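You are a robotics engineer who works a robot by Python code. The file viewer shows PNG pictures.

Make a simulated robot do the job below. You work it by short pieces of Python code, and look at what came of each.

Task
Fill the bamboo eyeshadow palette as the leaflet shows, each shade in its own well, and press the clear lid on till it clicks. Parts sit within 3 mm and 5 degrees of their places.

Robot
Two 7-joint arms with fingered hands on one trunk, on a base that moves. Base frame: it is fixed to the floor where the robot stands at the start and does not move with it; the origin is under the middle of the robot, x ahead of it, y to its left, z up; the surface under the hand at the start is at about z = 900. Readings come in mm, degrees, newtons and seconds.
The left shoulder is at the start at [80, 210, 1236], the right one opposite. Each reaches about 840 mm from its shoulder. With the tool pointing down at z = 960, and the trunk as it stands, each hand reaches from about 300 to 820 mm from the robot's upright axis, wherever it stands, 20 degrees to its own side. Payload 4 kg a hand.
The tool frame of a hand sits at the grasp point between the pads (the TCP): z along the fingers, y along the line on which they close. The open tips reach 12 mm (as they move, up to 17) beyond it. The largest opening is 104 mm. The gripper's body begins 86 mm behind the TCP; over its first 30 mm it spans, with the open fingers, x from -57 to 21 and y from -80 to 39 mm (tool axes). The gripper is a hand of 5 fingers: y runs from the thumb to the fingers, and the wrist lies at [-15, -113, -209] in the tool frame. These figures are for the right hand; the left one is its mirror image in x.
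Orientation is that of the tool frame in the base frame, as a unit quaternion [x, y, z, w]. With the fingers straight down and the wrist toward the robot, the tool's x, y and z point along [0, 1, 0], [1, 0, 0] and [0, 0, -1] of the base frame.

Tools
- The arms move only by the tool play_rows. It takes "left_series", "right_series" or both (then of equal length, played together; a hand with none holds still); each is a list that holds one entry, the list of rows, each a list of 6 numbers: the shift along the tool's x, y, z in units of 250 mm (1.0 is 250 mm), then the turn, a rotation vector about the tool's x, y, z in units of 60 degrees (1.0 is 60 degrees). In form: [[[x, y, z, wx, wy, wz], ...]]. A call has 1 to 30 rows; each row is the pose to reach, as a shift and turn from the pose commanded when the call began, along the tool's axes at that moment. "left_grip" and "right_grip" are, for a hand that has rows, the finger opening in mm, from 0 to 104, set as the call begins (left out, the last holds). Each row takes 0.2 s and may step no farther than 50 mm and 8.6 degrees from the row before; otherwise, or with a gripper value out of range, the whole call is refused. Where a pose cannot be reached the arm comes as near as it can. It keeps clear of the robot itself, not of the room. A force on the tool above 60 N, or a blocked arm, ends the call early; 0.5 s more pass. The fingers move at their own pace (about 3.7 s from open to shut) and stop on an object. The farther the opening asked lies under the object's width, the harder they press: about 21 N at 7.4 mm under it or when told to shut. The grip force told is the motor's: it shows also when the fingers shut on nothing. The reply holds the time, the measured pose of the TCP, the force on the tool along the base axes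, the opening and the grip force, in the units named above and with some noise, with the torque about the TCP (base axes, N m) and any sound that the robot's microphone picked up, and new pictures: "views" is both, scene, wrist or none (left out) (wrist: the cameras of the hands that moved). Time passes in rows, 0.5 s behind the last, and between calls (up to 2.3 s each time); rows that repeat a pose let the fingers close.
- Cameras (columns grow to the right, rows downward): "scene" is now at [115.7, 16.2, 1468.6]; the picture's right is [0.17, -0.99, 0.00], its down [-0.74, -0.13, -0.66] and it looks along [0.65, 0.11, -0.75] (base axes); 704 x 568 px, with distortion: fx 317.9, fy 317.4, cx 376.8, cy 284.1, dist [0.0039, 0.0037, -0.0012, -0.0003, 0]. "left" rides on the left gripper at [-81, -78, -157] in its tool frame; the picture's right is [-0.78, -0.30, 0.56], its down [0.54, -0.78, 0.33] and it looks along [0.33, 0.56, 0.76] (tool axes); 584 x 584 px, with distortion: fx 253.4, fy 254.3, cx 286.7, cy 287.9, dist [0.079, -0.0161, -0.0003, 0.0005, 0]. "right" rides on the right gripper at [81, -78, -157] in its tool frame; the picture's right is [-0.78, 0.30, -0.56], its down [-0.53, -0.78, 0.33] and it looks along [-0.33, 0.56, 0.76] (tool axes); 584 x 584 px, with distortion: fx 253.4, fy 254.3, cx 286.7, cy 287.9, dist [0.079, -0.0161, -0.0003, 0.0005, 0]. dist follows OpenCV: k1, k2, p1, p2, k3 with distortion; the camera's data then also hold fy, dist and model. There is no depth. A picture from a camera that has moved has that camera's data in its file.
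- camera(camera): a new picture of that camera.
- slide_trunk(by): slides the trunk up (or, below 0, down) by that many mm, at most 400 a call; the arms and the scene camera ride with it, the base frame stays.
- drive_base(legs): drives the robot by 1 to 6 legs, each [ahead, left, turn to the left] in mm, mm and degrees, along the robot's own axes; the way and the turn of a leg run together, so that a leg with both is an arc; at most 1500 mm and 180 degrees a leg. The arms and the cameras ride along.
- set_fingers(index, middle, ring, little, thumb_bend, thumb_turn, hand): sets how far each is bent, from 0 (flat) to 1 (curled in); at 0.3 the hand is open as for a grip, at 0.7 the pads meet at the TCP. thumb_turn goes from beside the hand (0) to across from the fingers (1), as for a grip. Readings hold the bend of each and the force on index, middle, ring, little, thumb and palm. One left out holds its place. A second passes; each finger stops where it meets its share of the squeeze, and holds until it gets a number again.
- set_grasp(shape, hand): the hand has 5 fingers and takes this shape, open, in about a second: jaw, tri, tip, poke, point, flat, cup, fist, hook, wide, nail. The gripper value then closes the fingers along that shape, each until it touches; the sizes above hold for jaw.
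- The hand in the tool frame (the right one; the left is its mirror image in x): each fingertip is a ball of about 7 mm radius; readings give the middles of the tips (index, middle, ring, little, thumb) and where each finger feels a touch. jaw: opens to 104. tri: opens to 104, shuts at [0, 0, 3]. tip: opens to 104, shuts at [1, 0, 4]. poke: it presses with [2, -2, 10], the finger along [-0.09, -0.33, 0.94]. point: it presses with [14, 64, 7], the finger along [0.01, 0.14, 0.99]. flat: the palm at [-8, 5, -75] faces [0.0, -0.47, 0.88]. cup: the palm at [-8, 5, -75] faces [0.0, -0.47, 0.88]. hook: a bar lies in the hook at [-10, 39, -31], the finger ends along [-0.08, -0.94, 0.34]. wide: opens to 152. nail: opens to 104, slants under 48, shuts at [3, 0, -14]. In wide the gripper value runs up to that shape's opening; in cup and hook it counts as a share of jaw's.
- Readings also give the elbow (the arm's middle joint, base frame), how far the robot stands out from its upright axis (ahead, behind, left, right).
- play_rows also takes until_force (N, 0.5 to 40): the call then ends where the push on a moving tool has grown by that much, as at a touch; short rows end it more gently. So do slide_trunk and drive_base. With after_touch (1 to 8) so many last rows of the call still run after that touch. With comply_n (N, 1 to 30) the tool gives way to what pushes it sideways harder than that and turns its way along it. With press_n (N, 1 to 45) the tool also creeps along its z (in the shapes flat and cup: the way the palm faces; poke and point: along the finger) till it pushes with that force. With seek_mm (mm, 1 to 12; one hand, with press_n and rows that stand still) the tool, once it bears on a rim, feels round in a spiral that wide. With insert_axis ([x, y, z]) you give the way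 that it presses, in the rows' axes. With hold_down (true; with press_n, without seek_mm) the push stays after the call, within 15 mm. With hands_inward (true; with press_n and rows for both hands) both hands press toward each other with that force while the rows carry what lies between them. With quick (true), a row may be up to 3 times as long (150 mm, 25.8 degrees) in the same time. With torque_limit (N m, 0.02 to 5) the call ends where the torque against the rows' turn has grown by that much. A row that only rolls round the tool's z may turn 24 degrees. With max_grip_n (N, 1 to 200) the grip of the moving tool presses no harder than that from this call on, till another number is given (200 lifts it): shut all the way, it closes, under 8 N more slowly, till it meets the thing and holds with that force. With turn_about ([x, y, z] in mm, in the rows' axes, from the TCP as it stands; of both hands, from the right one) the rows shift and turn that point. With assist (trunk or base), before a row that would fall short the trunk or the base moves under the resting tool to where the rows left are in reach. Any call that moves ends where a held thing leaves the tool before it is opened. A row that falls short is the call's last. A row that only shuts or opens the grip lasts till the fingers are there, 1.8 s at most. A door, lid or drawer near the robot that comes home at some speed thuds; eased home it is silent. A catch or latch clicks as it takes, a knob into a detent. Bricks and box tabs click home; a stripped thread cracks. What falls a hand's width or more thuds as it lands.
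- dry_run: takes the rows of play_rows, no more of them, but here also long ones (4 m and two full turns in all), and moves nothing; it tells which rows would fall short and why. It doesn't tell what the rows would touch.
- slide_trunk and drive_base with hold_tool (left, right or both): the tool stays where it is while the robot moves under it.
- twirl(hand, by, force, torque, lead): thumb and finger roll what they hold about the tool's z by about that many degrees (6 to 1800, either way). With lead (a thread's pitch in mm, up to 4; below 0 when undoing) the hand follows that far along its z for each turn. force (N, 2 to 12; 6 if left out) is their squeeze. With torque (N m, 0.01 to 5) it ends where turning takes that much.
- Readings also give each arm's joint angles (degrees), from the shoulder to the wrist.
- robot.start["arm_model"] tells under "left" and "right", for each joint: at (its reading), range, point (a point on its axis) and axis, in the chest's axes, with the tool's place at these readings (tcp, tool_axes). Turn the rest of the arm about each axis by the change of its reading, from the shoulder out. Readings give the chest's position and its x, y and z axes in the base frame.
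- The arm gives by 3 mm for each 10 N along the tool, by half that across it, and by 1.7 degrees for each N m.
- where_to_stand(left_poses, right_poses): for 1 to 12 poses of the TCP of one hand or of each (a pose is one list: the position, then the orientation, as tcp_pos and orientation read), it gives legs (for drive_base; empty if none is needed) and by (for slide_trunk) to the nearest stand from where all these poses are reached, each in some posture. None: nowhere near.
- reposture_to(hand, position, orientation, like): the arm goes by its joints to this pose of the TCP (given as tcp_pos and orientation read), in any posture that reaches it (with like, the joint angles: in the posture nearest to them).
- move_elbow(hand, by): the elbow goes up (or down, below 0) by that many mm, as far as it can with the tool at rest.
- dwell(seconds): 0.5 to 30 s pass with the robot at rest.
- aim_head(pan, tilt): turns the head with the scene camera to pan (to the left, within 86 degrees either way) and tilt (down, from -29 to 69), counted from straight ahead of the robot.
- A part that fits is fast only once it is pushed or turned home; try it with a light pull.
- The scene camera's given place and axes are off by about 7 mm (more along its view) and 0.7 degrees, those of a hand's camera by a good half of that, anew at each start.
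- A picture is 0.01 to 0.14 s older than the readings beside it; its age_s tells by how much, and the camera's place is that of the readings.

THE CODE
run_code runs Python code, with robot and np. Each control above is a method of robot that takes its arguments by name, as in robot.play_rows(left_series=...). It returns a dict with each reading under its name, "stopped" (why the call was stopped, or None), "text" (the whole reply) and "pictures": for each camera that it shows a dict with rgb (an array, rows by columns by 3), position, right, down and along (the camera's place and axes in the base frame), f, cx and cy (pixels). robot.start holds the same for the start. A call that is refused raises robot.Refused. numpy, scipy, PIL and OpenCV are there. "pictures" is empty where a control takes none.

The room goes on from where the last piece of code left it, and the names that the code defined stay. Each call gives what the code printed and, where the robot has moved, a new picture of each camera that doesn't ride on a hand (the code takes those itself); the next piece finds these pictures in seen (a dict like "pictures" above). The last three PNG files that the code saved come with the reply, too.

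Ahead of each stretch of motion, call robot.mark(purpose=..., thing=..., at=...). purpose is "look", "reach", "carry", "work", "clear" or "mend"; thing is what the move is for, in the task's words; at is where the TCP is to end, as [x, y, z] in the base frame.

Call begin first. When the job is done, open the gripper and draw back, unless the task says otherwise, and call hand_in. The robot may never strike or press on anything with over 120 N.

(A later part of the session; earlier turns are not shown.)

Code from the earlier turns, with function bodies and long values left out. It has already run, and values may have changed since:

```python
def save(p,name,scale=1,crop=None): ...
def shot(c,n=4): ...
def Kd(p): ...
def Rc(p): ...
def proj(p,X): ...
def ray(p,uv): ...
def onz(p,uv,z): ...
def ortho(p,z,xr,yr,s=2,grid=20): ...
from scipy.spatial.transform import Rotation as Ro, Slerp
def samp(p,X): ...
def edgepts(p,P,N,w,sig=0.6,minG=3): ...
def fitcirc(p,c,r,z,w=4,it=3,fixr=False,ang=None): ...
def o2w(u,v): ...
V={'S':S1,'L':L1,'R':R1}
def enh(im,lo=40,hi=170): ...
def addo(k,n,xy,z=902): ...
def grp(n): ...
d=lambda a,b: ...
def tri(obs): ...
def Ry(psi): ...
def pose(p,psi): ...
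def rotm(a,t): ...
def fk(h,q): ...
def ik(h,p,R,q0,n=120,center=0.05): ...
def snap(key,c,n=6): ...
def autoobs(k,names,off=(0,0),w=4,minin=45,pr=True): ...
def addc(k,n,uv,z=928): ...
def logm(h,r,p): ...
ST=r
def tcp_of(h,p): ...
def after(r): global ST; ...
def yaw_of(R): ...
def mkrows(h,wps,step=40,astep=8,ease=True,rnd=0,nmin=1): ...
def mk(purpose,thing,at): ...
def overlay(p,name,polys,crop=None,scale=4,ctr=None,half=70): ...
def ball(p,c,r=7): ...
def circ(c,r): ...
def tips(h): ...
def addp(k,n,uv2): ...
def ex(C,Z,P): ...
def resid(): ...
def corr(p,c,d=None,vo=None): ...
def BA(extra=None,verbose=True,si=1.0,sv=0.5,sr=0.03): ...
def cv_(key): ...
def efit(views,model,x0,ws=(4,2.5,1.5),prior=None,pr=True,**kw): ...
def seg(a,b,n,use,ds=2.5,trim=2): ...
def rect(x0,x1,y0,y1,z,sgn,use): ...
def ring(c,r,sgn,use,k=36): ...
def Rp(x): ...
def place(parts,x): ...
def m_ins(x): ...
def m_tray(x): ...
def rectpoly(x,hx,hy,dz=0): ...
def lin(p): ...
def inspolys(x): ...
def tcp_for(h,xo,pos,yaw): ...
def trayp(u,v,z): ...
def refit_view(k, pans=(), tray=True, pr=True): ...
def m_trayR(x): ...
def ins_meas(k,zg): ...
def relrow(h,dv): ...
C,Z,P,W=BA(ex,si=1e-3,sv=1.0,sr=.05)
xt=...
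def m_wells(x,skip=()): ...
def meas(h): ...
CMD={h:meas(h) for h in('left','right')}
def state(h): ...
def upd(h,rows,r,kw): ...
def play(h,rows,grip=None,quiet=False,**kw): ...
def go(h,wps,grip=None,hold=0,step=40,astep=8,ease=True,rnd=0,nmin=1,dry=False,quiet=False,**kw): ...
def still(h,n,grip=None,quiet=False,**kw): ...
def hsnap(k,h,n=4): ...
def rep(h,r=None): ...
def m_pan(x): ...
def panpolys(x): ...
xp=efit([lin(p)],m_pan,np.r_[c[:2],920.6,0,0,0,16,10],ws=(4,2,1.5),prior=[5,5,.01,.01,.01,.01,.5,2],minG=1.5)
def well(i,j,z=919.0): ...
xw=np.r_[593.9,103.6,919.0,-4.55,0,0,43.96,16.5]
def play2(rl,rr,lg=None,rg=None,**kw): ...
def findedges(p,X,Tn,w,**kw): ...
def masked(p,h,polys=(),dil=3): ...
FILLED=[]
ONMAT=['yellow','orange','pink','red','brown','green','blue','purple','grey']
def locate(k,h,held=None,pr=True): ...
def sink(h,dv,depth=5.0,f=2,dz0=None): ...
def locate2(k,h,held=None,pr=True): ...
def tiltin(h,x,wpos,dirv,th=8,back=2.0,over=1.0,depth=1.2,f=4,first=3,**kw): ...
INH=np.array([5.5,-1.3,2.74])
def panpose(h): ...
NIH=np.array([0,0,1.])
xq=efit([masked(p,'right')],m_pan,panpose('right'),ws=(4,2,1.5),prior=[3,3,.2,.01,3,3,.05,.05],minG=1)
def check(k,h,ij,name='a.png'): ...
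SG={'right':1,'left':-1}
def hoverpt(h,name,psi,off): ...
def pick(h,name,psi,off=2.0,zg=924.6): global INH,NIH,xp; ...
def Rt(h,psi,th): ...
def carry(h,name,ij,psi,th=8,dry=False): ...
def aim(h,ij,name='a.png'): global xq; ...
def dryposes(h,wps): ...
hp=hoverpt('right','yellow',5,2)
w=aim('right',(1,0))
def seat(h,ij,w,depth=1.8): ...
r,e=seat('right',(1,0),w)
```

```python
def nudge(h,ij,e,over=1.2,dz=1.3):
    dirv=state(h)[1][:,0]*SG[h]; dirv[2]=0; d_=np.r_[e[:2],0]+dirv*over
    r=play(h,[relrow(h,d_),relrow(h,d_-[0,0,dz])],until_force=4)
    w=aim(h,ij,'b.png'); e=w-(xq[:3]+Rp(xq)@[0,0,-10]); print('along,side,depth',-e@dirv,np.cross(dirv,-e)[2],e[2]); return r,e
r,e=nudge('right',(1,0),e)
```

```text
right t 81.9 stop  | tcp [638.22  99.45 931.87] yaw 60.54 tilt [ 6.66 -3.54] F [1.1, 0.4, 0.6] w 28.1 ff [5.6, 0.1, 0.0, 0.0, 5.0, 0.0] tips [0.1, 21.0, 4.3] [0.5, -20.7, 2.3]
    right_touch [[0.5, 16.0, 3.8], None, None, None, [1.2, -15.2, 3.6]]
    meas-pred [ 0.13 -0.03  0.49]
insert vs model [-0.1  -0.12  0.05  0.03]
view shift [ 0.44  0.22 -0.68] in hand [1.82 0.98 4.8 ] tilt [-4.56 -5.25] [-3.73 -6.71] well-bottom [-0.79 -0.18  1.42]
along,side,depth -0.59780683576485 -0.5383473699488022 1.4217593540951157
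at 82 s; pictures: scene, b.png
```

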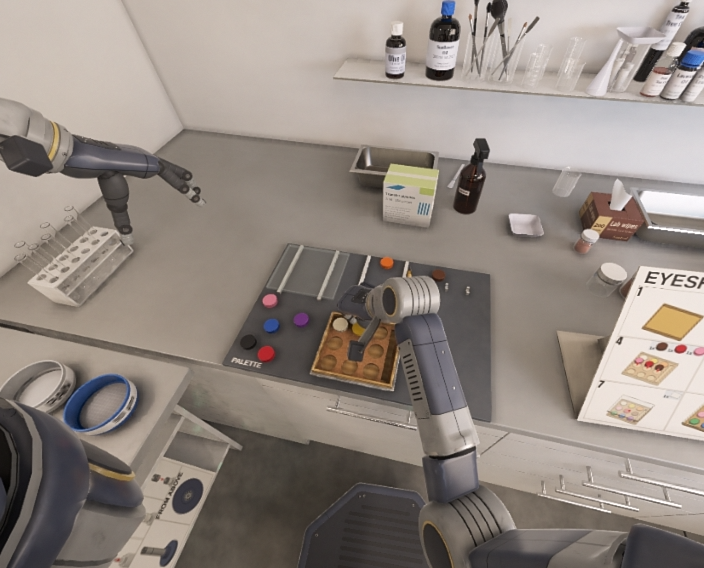

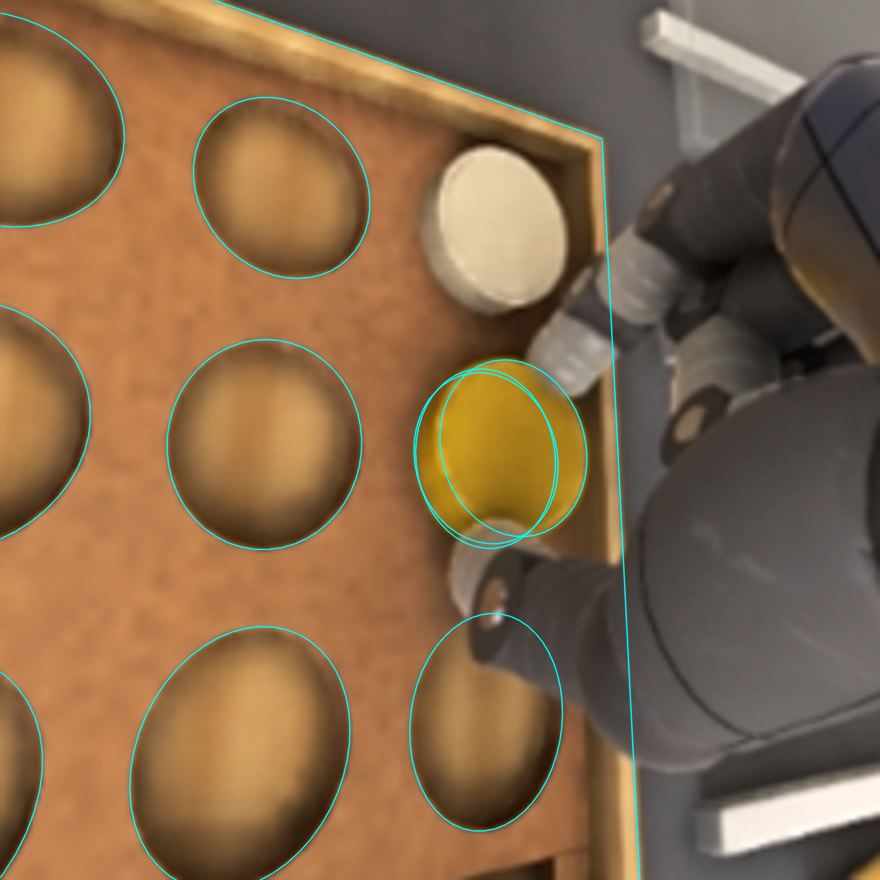

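```python
def release(h,name,ij,nxt,psi,step=32):
    p0,Ra=state(h); mk("clear",name+" shade",p0+[0,0,22])
    rows=[[0.]*6]*2+[relrow(h,[0,0,2]),relrow(h,[0,0,10]),relrow(h,[0,0,22])]
    play(h,rows,grip=36,quiet=True); FILLED.append(ij)
    hsnap('ck',h); check('ck',h,ij,'c.png')
release('right','yellow',(1,0),None,None)
```

```text
insert vs model [-0.02 -0.03 -0.06  0.04]
pan vs seat [-0.06  0.02  0.01] tilt [-0.43 -0.18] r 16.066565925526117
at 84 s; pictures: scene, c.png
```

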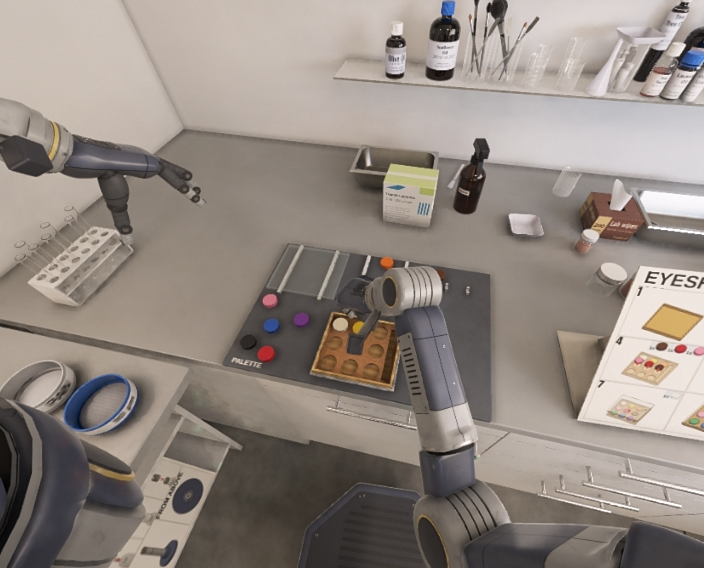

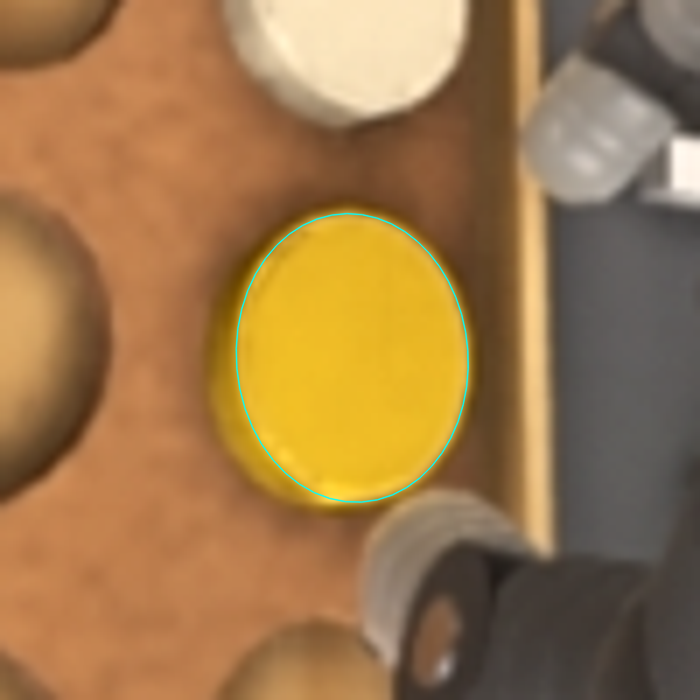

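```python
def fetch(h,name,psi,off=2.0):
    hp=hoverpt(h,name,psi,off); mk("reach",name+" shade",hp-[0,0,14.4])
    r=go(h,[(hp+[0,0,21],psi),(hp,psi)],grip=42,step=34,rnd=.6,quiet=True); assert not r['stopped'],r['stopped']
    pick(h,name,psi,off)
def seated(h,ij):
    p=hsnap('st',h); x0=panpose(h)
    x=efit([masked(p,h)],lambda x:place([ring([0,0,0],x[6],1,-1,60)],x),x0,ws=(3,2,1.5),prior=[1,1,.1,.01,.3,.3,.02,.05],minG=.5,pr=False)
    wf,Tm=locate2('st',h,x,pr=False); e=wf(*ij)-(x[:3]+Rp(x)@[0,0,-10]); dirv=state(h)[1][:,0]*SG[h]; dirv[2]=0
    print('moved in hand',x[:3]-x0[:3],'along,side,depth %.2f %.2f %.2f'%(-e@dirv,np.cross(dirv,-e)[2],e[2]))
    q=dict(p); q['rgb']=enh(q['rgb'],0,200); overlay(q,'b.png',[panpolys(x)[0],circ(wf(*ij),16.5)],ctr=x[:3],half=50,scale=6)
    return e,-e@dirv,np.cross(dirv,-e)[2]
def seat(h,ij,w,depth=2.2,over=1.7):
    global INH
    x_=xq.copy(); x_[4:6]=panpose(h)[4:6]; x_[:3]=xq[:3]+(Rp(xq)-Rp(x_))@[0,0,-5]
    p0,Ra=state(h); INH=Ra.T@(x_[:3]-p0)
    assert np.linalg.norm((w-x_[:3])[:2])<7
    r=tiltin(h,x_,w,Ra[:,0]*SG[h],first=2,depth=depth,over=over,f=4)
    return seated(h,ij)
fetch('right','orange',30)
r=carry('right','orange',(1,-1),60.5)
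w=aim('right',(1,-1))
e,al,sd=seat('right',(1,-1),w)
```

```text
orange seen [840.16  63.84] vs [838.7   65.05] r,h [15.92  9.47]
right t 89.6 stop  | tcp [841.73  62.9  924.79] yaw 30.02 tilt [ 0.05 -0.22] F [-0.6, -0.3, 0.1] w 28.9 ff [4.7, 0.0, 0.0, 0.0, 4.9, 0.0] tips [0.8, 19.2, 3.0] [-0.1, -23.2, 2.9]
    right_mean force [-0.07, -0.03, 0.5]
    right_touch [[1.1, 13.8, 3.8], None, None, None, [2.2, -17.2, 4.6]]
    meas-pred [0.81 0.31 0.89]
in hand [ 2.75 -1.73  4.18] [15.89  9.6 ]
right t 90.5 stop stopped in row 3 (right hand): the held thing left the tool; the comma | tcp [811.63  61.95 958.26] yaw 34.33 tilt [ 0.98 -0.86] F [0.4, 0.3, 0.8] w 16.9 ff [0.0, 0.0, 0.0, 0.0, 0.0, 0.1] tips [0.3, 15.1, 4.7] [-0.2, -16.5, 3.7]
    meas-pred [0.3  0.16 1.64]
Traceback (most recent call last):
  File "code43", line 29, in aim
    wf,Tm=locate2('am',h,xq,pr=False); w=wf(*ij); p0,Ra=state(h)
          ~~~~~~~^^^^^^^^^^^^^^^^^^^^
  File "code40", line 6, in locate2
    x=efit([q],lambda x:m_wells(x,FILLED),x0,ws=(2,1.5,1.2),prior=[.5,.5,.1,.15,.01,.01,.01,.05],minG=.7,pr=pr)
  File "code23", line 21, in efit
    s=least_squares(f,x); x=s.x
  File "code23", line 18, in f
    X=model(x)[0]; r=np.concatenate([np.einsum('ij,ij->i',proj(p,X[m])-E[m],n[m])/0.3 for p,m,E,n in D if m.any()])
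                     ~~~~~~~~~~~~~~^^^^^^^^^^^^^^^^^^^^^^^^^^^^^^^^^^^^^^^^^^^^^^^^^^^^^^^^^^^^^^^^^^^^^^^^^^^^^^^^
ValueError: need at least one array to concatenate
at 91 s; pictures: scene, g.png
```

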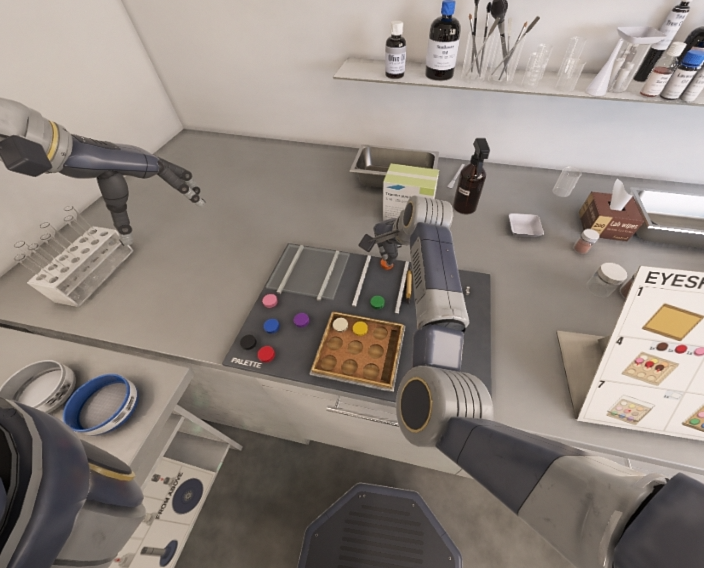

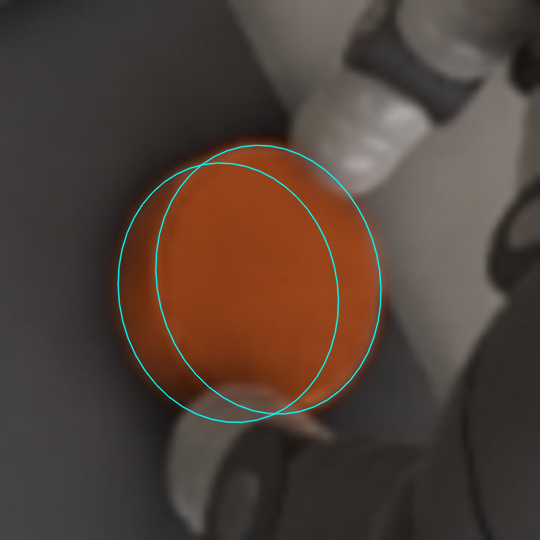

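```python
print(ST['text'][-400:])
p=hsnap('o1','right'); s=snap('o2','scene')
x=efit([masked(p,'right')],m_pan,np.r_[840,63.8,920.6,0,0,0,15.95,9.6],ws=(8,5,3,2,1.5),prior=[9,9,.01,.01,.01,.01,.3,.3],minG=.5)
overlay(p,'a.png',panpolys(x),ctr=x[:3],half=100,scale=4); overlay(s,'b.png',panpolys(x),ctr=x[:3],half=40,scale=10);
```

```text
z of: [80.0, -50.0]
trunk travel left (down, up): [-681.0, 159.0]
robot x, y, heading: [179.2, -0.5, 0.4]
stands out: [687.0, 270.0, 548.0, 299.0]
chest position: [179.6, 2.4, 1306.1]
chest axes: [[1.0, 0.0002, -0.0018], [-0.0002, 1.0, -0.0018], [0.0018, 0.0018, 1.0]]
head pan, tilt: [7.9, 52.1]
stopped in row 3 (right hand): the held thing left the tool; the commanded pose is now the measured one
fit [841.74  62.79 920.6    0.     0.    -0.    15.65   9.58] sd [0.21 0.11 0.01 0.01 0.01 0.01 0.11 0.28] n 40 inl 28
at 91 s; pictures: a.png, b.png
```

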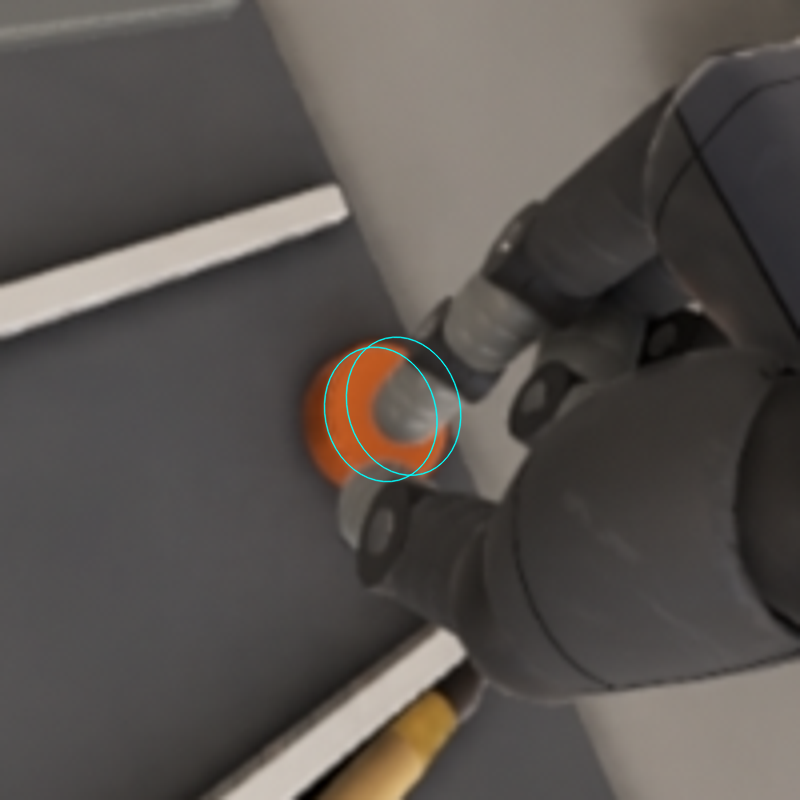

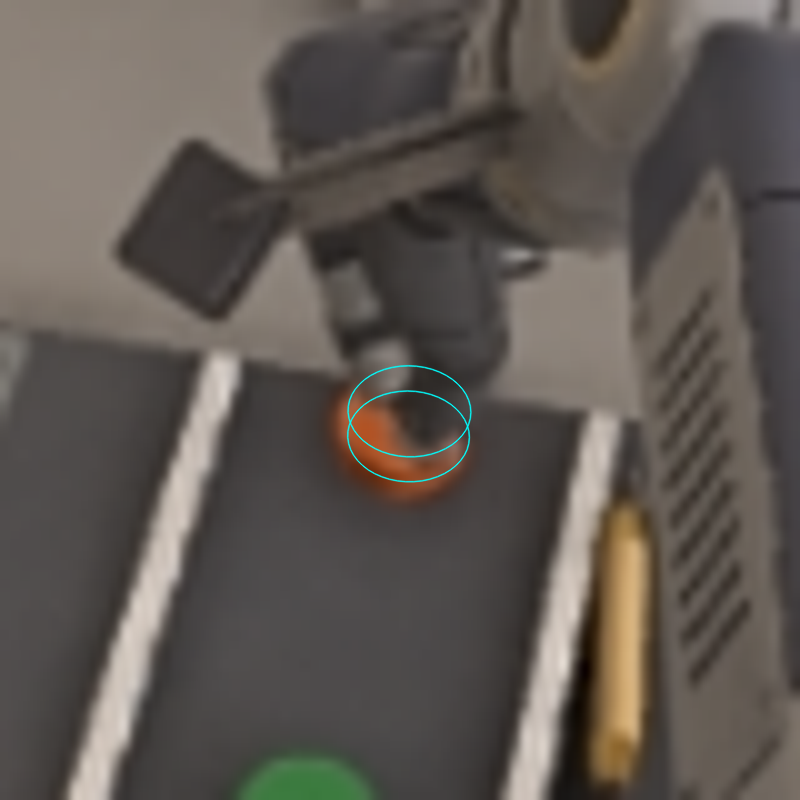

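```python
CMD['right']=meas('right'); P['orange']=np.array([836.,66,920.6]); ONMAT.append('orange')
def carry(h,name,ij,psi,th=8,dry=False):
    p0,Ra=state(h); R,dirv=Rt(h,psi,th); t=well(*ij,z=919+6)-dirv*2-R@(INH+[0,0,10])
    mk("carry",name+" shade",t+dirv*3-[0,0,7])
    r=play(h,[relrow(h,[0,0,6])]+mkrows(h,[(p0+[0,0,35],None),(np.r_[t[:2],960],R),(t,R)],step=32,rnd=.5))
    assert not r['stopped'],r['stopped']; return r
hp=hoverpt('right','orange',30,2.5); mk("mend","orange shade",hp-[0,0,16])
r=go('right',[(hp+[0,0,12],30),(hp,30)],grip=43,step=16,rnd=.6)
pick('right','orange',30,off=2.5,zg=922.8)
```

```text
right t 92.3 stop  | tcp [838.92  64.27 938.77] yaw 30.00 tilt [-0.12  0.07] F [0.5, 0.6, -0.4] w 40.3 ff [0.0, 0.0, 0.0, 0.0, 0.1, 0.0] tips [-0.5, 29.1, 4.5] [-0.2, -30.3, 2.5]
    meas-pred [ 2.98 -0.06 -0.77]
orange seen [837.23  63.05] vs [836.  66.] r,h [15.94  9.42]
right t 95.5 stop  | tcp [839.43  61.79 922.64] yaw 29.97 tilt [-0.08  0.12] F [-1.2, 0.4, 0.8] w 27.0 ff [5.7, 0.1, 0.0, 0.0, 5.1, 0.0] tips [-0.1, 24.8, 3.4] [-0.3, -17.3, 2.4]
    right_mean force [-0.09, 0.18, 0.79]
    right_touch [[1.0, 21.1, 5.5], None, None, None, [1.8, -11.1, 2.9]]
    meas-pred [0.42 1.42 0.71]
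in hand [1.96 3.97 2.04] [15.86  9.47]
at 95 s; pictures: scene, g.png
```

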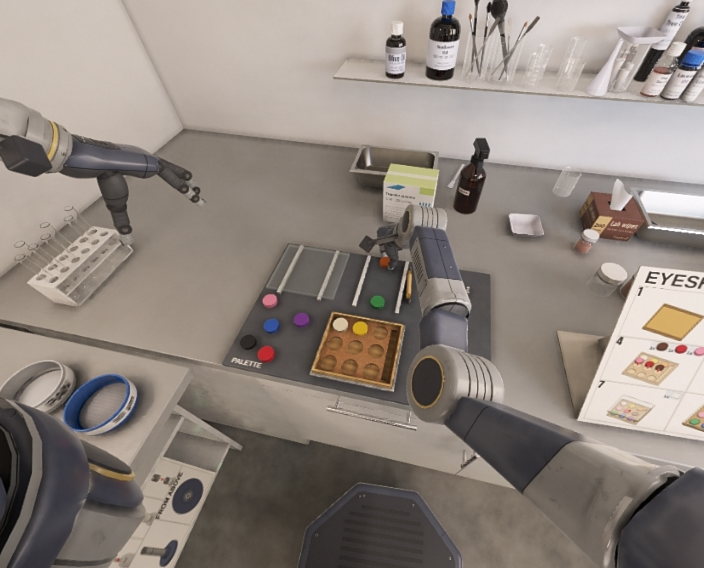

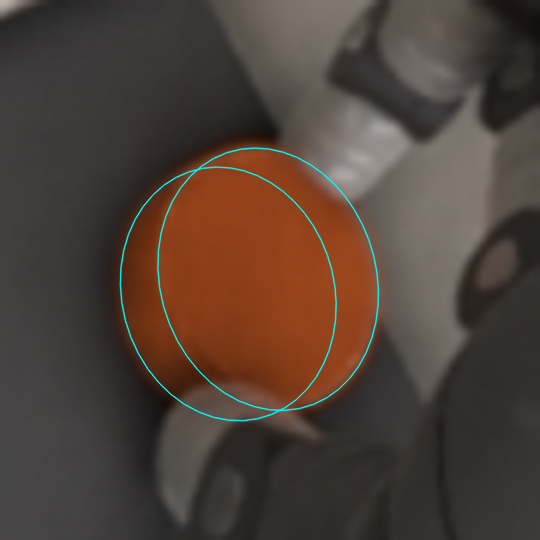

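```python
r=carry('right','orange',(1,-1),60.5)
w=aim('right',(1,-1))
e,al,sd=seat('right',(1,-1),w,depth=1.3)
```

```text
right t 98.1 stop  | tcp [634.    51.75 937.33] yaw 60.61 tilt [ 7.07 -3.93] F [0.1, 1.2, 0.0] w 29.0 ff [5.0, 0.1, 0.0, 0.0, 4.9, 0.1] tips [0.6, 24.3, 4.0] [0.1, -18.3, 3.1]
    right_touch [[-0.4, 19.4, 4.3], None, None, None, [0.2, -11.8, 3.2]]
    meas-pred [-0.3   1.01  0.43]
insert vs model [-0.06 -0.16  0.05  0.11]
view shift [-0.39 -0.72 -0.49] in hand [2.08 3.45 1.92] tilt [-4.38 -8.78] [-3.99 -7.2 ] well-bottom [-1.89  0.38 -6.69]
right t 99.7 stop  | tcp [631.15  53.69 929.75] yaw 60.34 tilt [ 7.13 -3.81] F [2.6, -1.5, 2.6] w 29.7 ff [7.8, 0.0, 0.0, 0.0, 4.6, 0.1] tips [0.6, 24.3, 4.0] [-0.7, -17.8, 2.3]
    right_touch [[1.1, 22.0, 6.1], None, None, None, [0.0, -13.6, 2.8]]
    meas-pred [1.1  2.56 1.29]
insert vs model [-0.07  0.16 -0.03  0.09]
moved in hand [ 1.24 -0.58  0.02] along,side,depth -0.37 -0.38 -0.07
at 100 s; pictures: scene, a.png, b.png
```

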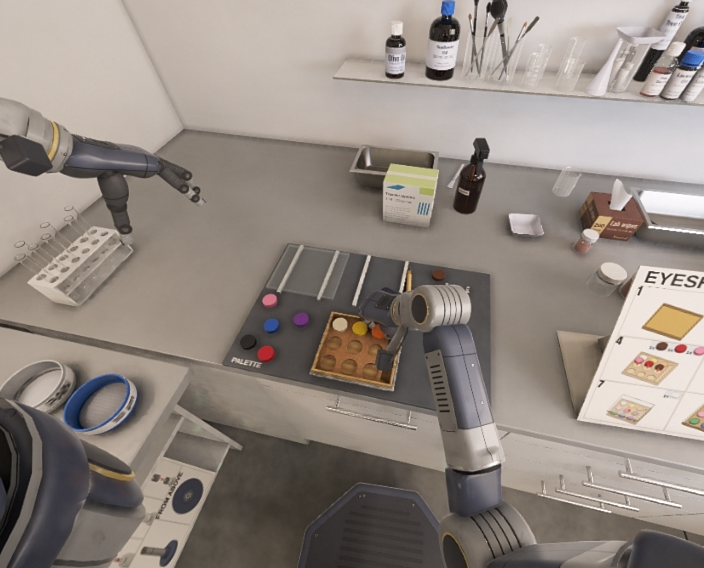

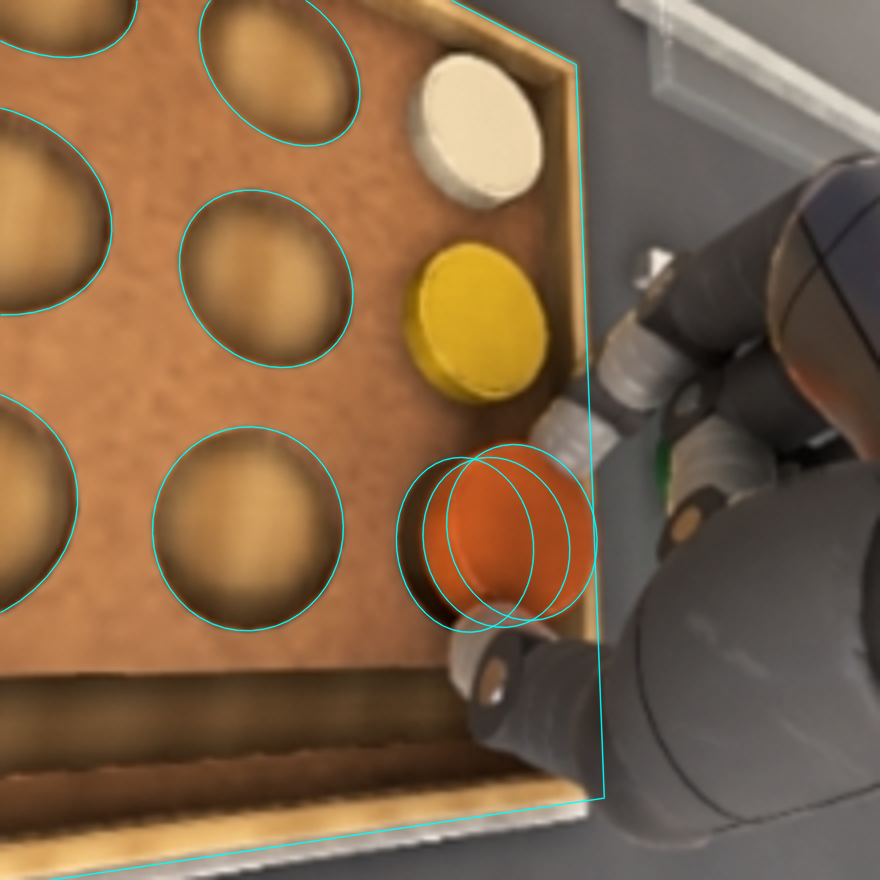

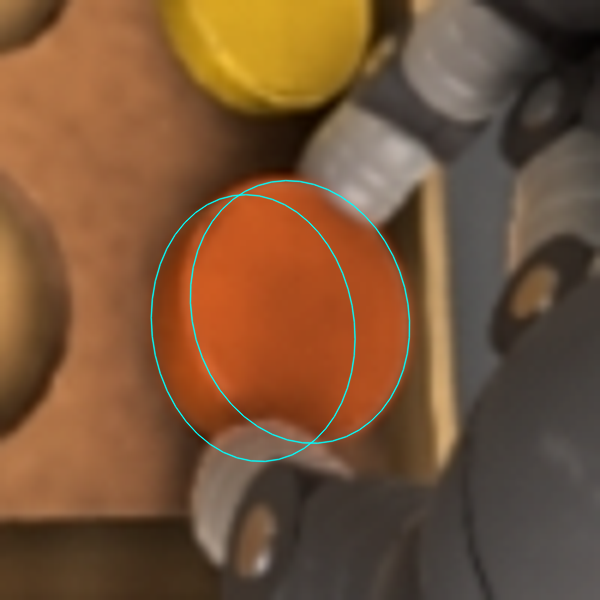

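```python
r=play('right',[relrow('right',[0,0,1.4])])
e,al,sd=seated('right',(1,-1))
if al>-0.3 or np.hypot(*r['right_contact_force'][:2])>1.5: release('right','orange',(1,-1),None,None)
```

```text
right t 100.5 stop  | tcp [631.36  53.76 931.26] yaw 60.34 tilt [ 7.12 -3.85] F [0.5, -0.9, 2.5] w 28.2 ff [5.8, 0.0, 0.1, 0.0, 6.1, 0.0] tips [0.5, 23.4, 4.3] [-0.7, -17.8, 2.3]
    right_touch [[0.9, 20.0, 5.3], None, None, None, [0.6, -14.4, 4.9]]
    meas-pred [0.7  0.25 0.36]
insert vs model [-0.05  0.14 -0.    0.09]
moved in hand [ 0.72 -0.15  0.01] along,side,depth 0.09 -0.49 -0.37
insert vs model [-0.03  0.1  -0.    0.07]
pan vs seat [-0.07 -0.09 -0.57] tilt [ 0.08 -0.68] r 16.04292529111108
at 103 s; pictures: scene, b.png, c.png
```

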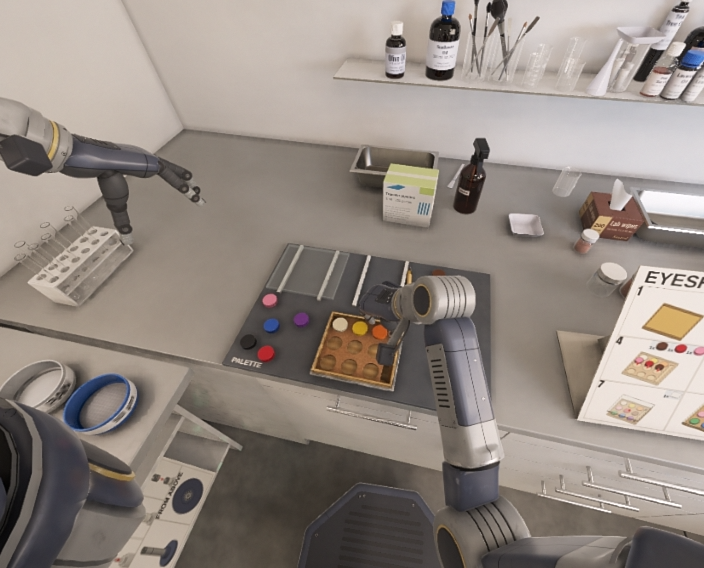

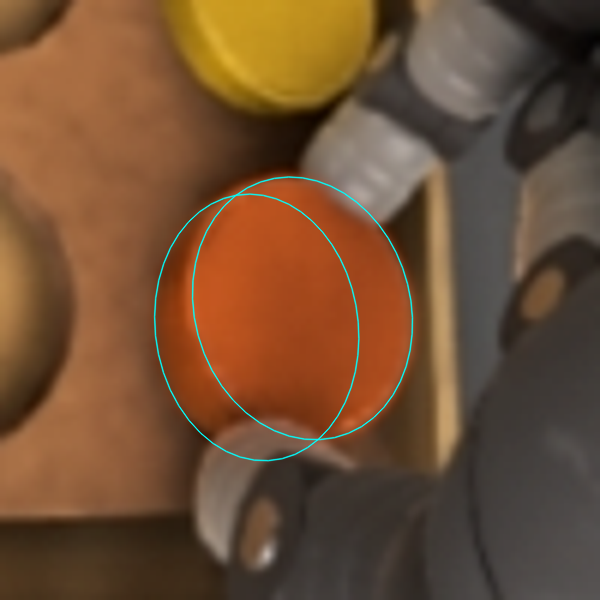

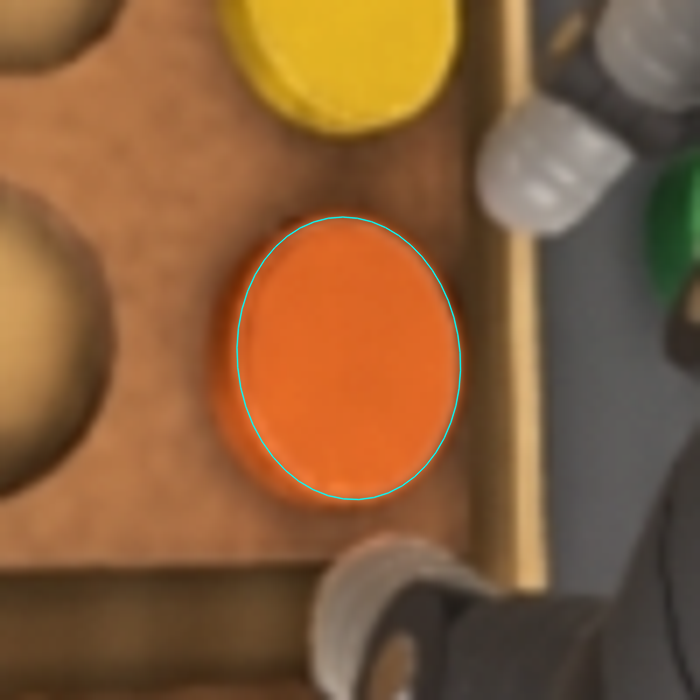

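```python
def fetch(h,name,psi,off=3.0,zg=923.5):
    hp=hoverpt(h,name,psi,off); mk("reach",name+" shade",np.r_[hp[:2],zg])
    r=go(h,[(hp+[0,0,21],psi),(hp,psi)],grip=42,step=34,rnd=.6,quiet=True); assert not r['stopped'],r['stopped']
    pick(h,name,psi,off,zg)
def put(h,name,ij,psi):
    carry(h,name,ij,psi); w=aim(h,ij)
    dep=float(np.clip(INH[2]+10-12+abs(INH[0])*.14+0.3,0.5,2.2))
    e,al,sd=seat(h,ij,w,depth=dep)
    if al>-0.35 and abs(sd)<0.8 and e[2]>-0.7: release(h,name,ij,None,None)
    else: print('NOT RELEASED')
    return e
fetch('right','brown',-4)
e=put('right','brown',(0,-1),38)
```

```text
brown seen [814.45 -67.97] vs [814.2  -66.17] r,h [16.18  9.77]
right t 108.0 stop  | tcp [815.39 -70.85 923.21] yaw -4.01 tilt [0.01 0.13] F [-0.5, -0.5, 0.3] w 27.2 ff [4.6, 0.0, 0.0, 0.0, 4.7, 0.0] tips [0.0, 19.1, 5.2] [-0.3, -22.2, 3.2]
    right_mean force [0.0, 0.21, 0.13]
    right_touch [[3.1, 15.3, 4.0], None, None, None, [2.6, -16.0, 3.1]]
    meas-pred [ 0.27  0.2  -0.43]
in hand [ 4.3  -1.11  2.62] [16.16  9.85]
right t 111.0 stop  | tcp [593.25  56.67 937.07] yaw 37.99 tilt [ 5.1  -6.34] F [0.7, 0.2, -1.1] w 25.2 ff [5.3, 0.0, 0.0, 0.0, 5.3, 0.0] tips [0.0, 19.1, 5.2] [-1.6, -21.6, 3.1]
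    right_touch [[1.1, 14.8, 4.2], None, None, None, [1.4, -16.4, 3.8]]
    meas-pred [-2.13  0.39 -3.41]
insert vs model [-0.11  0.22 -0.02  0.15]
view shift [ 0.28 -0.06  2.69] in hand [ 5.14 -2.39  2.38] tilt [-8.25 -7.89] [-6.44 -5.18] well-bottom [ 0.68  2.04 -2.48]
right t 112.5 stop  | tcp [593.29  59.68 932.93] yaw 37.95 tilt [ 4.72 -6.42] F [0.2, -1.1, 0.1] w 25.2 ff [5.4, 0.0, 0.0, 0.1, 5.4, 0.0] tips [0.0, 19.1, 5.2] [-1.6, -21.6, 3.1]
    right_touch [[1.2, 14.4, 4.7], None, None, None, [1.4, -16.0, 2.8]]
    meas-pred [ 0.39 -0.65 -0.56]
insert vs model [-0.11  0.28  0.01  0.19]
moved in hand [ 1.22 -0.04  0.  ] along,side,depth -0.58 -0.93 -0.96
NOT RELEASED
at 113 s; pictures: scene, g.png, a.png, b.png
```

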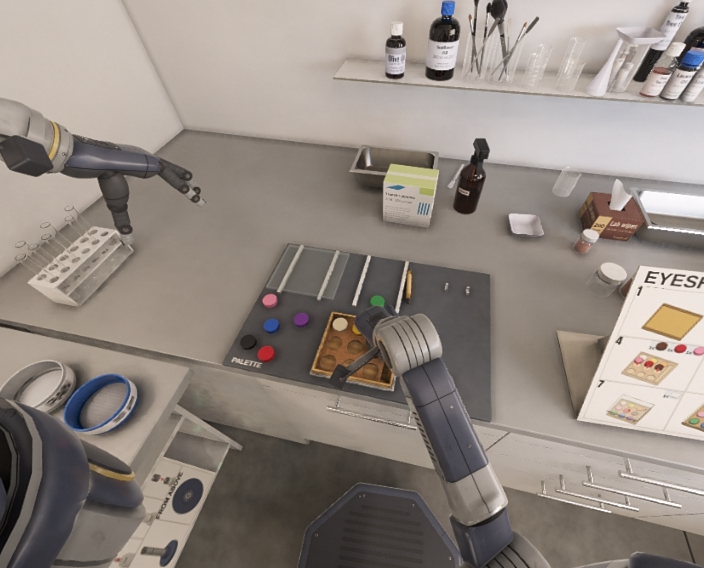

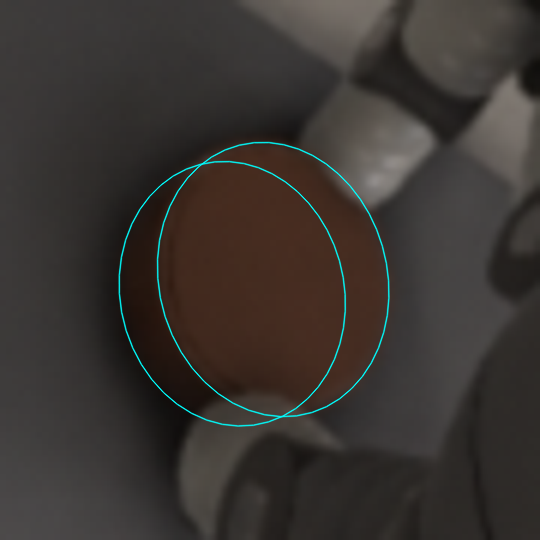

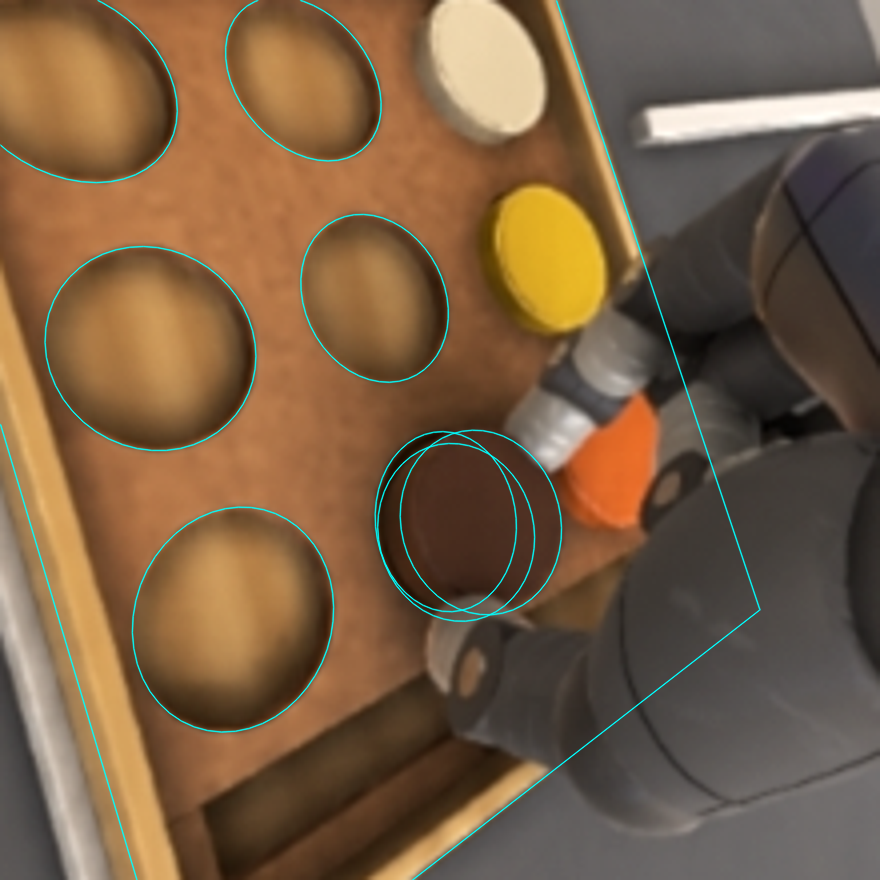

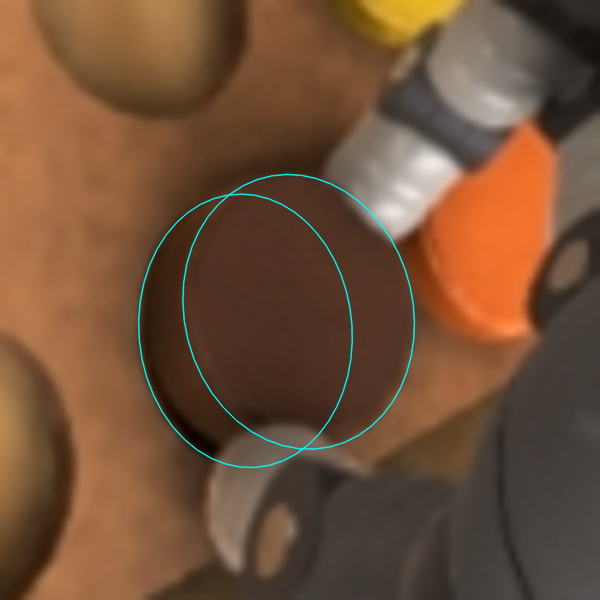

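```python
def nudge(h,name,ij,e,over=1.2,dz=None):
    dirv=state(h)[1][:,0]*SG[h]; dirv[2]=0; d_=np.r_[e[:2],0]+dirv*over
    dz=max(0,0.9-e[2]) if dz is None else dz
    r=play(h,[relrow(h,d_-[0,0,dz*.3]),relrow(h,d_-[0,0,dz])],until_force=4)
    e,al,sd=seated(h,ij)
    if al>-0.35 and abs(sd)<0.8 and e[2]>-0.7: release(h,name,ij,None,None)
    else: print('NOT RELEASED')
    return e
e=nudge('right','brown',(0,-1),e)
```

```text
right t 113.8 stop stopped in row 2 (right hand): the force on the tool changed by as muc | tcp [591.62  60.36 931.  ] yaw 37.90 tilt [ 4.71 -6.46] F [0.7, -0.7, 0.6] w 25.9 ff [6.4, 0.0, 0.0, 0.0, 5.1, 0.0] tips [0.0, 19.1, 5.2] [-0.3, -21.2, 3.0]
    right_touch [[1.9, 16.8, 5.4], None, None, None, [1.2, -15.9, 3.2]]
    meas-pred [ 0.51 -0.46 -0.23]
insert vs model [-0.14  0.38  0.    0.17]
moved in hand [1.31 0.25 0.  ] along,side,depth 0.59 -0.06 0.35
insert vs model [-0.06  0.56 -0.04  0.2 ]
pan vs seat [-0.02  0.05 -0.67] tilt [-0.23 -0.23] r 15.949002027535414
at 116 s; pictures: scene, b.png, c.png
```

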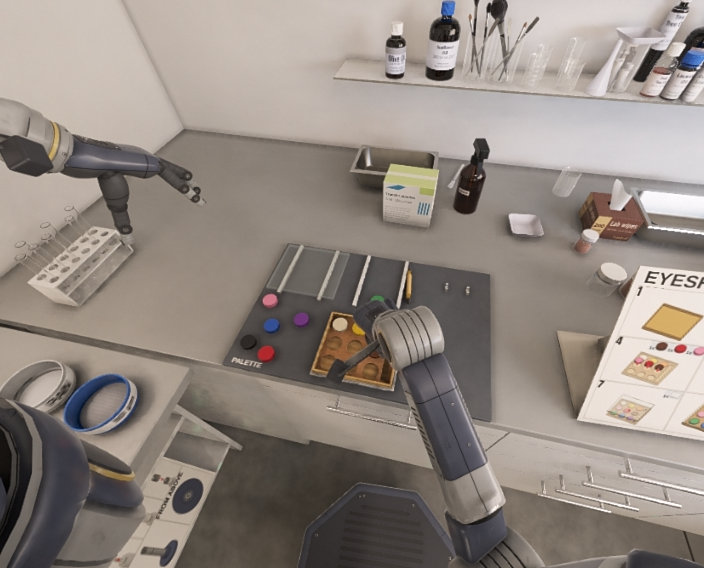

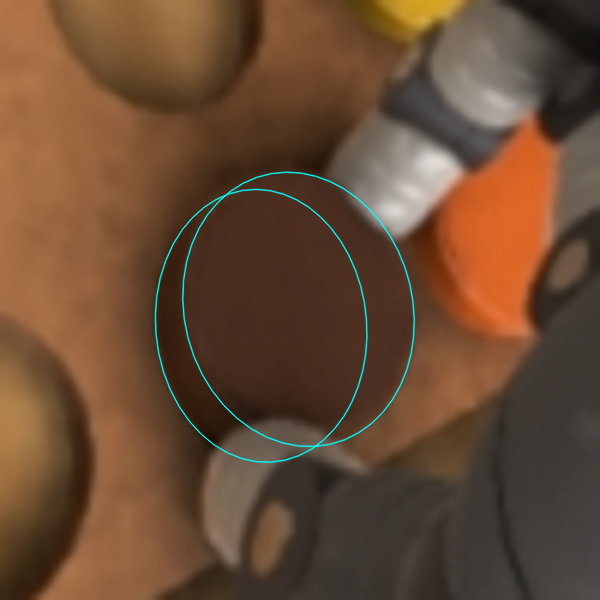

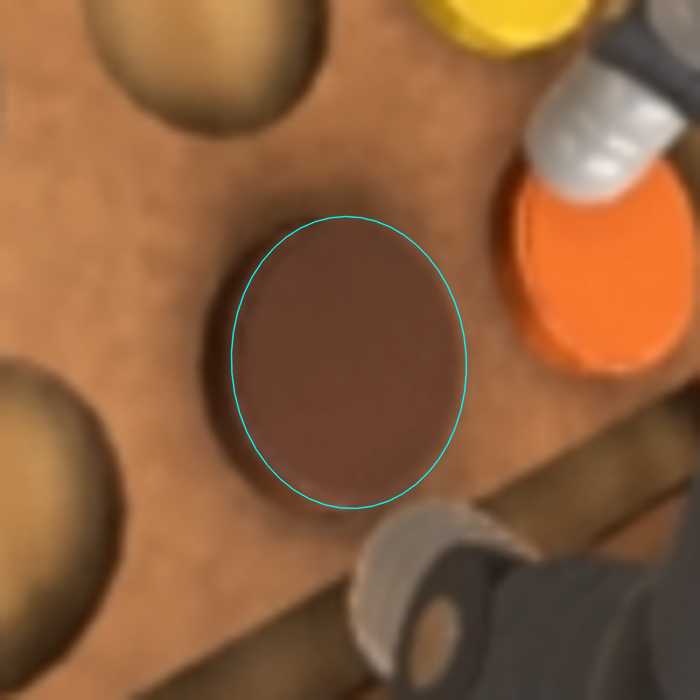

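```python
xw[:4]+=[-0.08,0.45,0,0.18]
hp=hoverpt('left','pink',-72,1)
mk("reach","pink shade",np.r_[hp[:2],923.5])
r=robot.set_grasp(shape='tip',hand='left'); after(r)
snap('L20','left',4); autoobs('L20','pink blue purple red'.split(),w=3)
rr=mkrows('right',[(state('right')[0]+[8,-12,20],None),([690,-110,1020],45)],step=30,rnd=.6)
rl=mkrows('left',[(hp+[0,0,6],-72)],step=30)
print(robot.dry_run(left_series=[rl])['text'])
r=play2(rl,rr,lg=42); print(r['left_joint angles'],r['left_elbow'])
snap('L21','left',6); snap('R21','right',4); snap('S21','scene',4)
autoobs('L21','pink blue purple red green'.split(),w=4); autoobs('R21','blue purple red green grey'.split(),w=4)
save(V['L21'],'l.png',2)
```

```text
L20 pink [687.03 320.63] [1.81 0.01] 16.78 0.12 72 True
L20 blue [622.48 294.23] [ 2.16 -0.04] 16.4 0.16 72 True
L20 purple [646.27 233.44] [ 2.14 -0.33] 16.31 0.15 72 True
L20 red [556.41 282.7 ] [ 1.93 -0.05] 16.54 0.12 72 True
every row is in reach
left fingertips at the last pose, as now bent (base frame): [[703.0, 267.0, 944.0], [694.0, 326.0, 990.0], [708.0, 335.0, 997.0], [718.0, 340.0, 1002.0], [668.0, 376.0, 945.0]]
left t 119.7 stop  | tcp [686.42 320.3  946.2 ] yaw -71.84 tilt [-0.    0.17] F [0.4, 0.5, -0.4] w 40.0 ff [0.0, 0.0, 0.1, 0.0, 0.0, 0.1] tips [-0.2, 27.8, 4.0] [0.3, -28.5, 2.6]
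    meas-pred [-0.13  0.74  4.01]
right t 119.7 stop  | tcp [ 689.79 -110.02 1020.45] yaw 45.11 tilt [-0.09  0.11] F [0.2, 0.4, 0.1] w 36.0 ff [0.1, 0.0, 0.0, 0.0, 0.0, 0.0] tips [-0.3, 25.6, 3.7] [-0.6, -25.9, 3.5]
    meas-pred [-0.7  -0.07  1.51]
[59.0, 53.6, -63.0, 65.5, 81.7, -85.8, -76.2] [364.3, 422.1, 1117.5]
L21 pink [687.47 321.25] [2.25 0.63] 16.38 0.09 63 True
L21 blue [622.45 294.8 ] [2.12 0.53] 16.26 0.09 72 True
L21 purple [646.11 234.28] [1.99 0.51] 16.37 0.11 72 True
L21 red [556.33 283.27] [1.85 0.52] 16.26 0.05 72 True
L21 green [715.78  72.94] [1.79 0.31] 16.24 0.23 72 True
R21 purple [642.98 232.56] [-1.15 -1.22] 16.22 0.1 70 True
R21 green [712.87  71.7 ] [-1.12 -0.93] 16.23 0.1 72 True
at 120 s; pictures: scene, l.png
```

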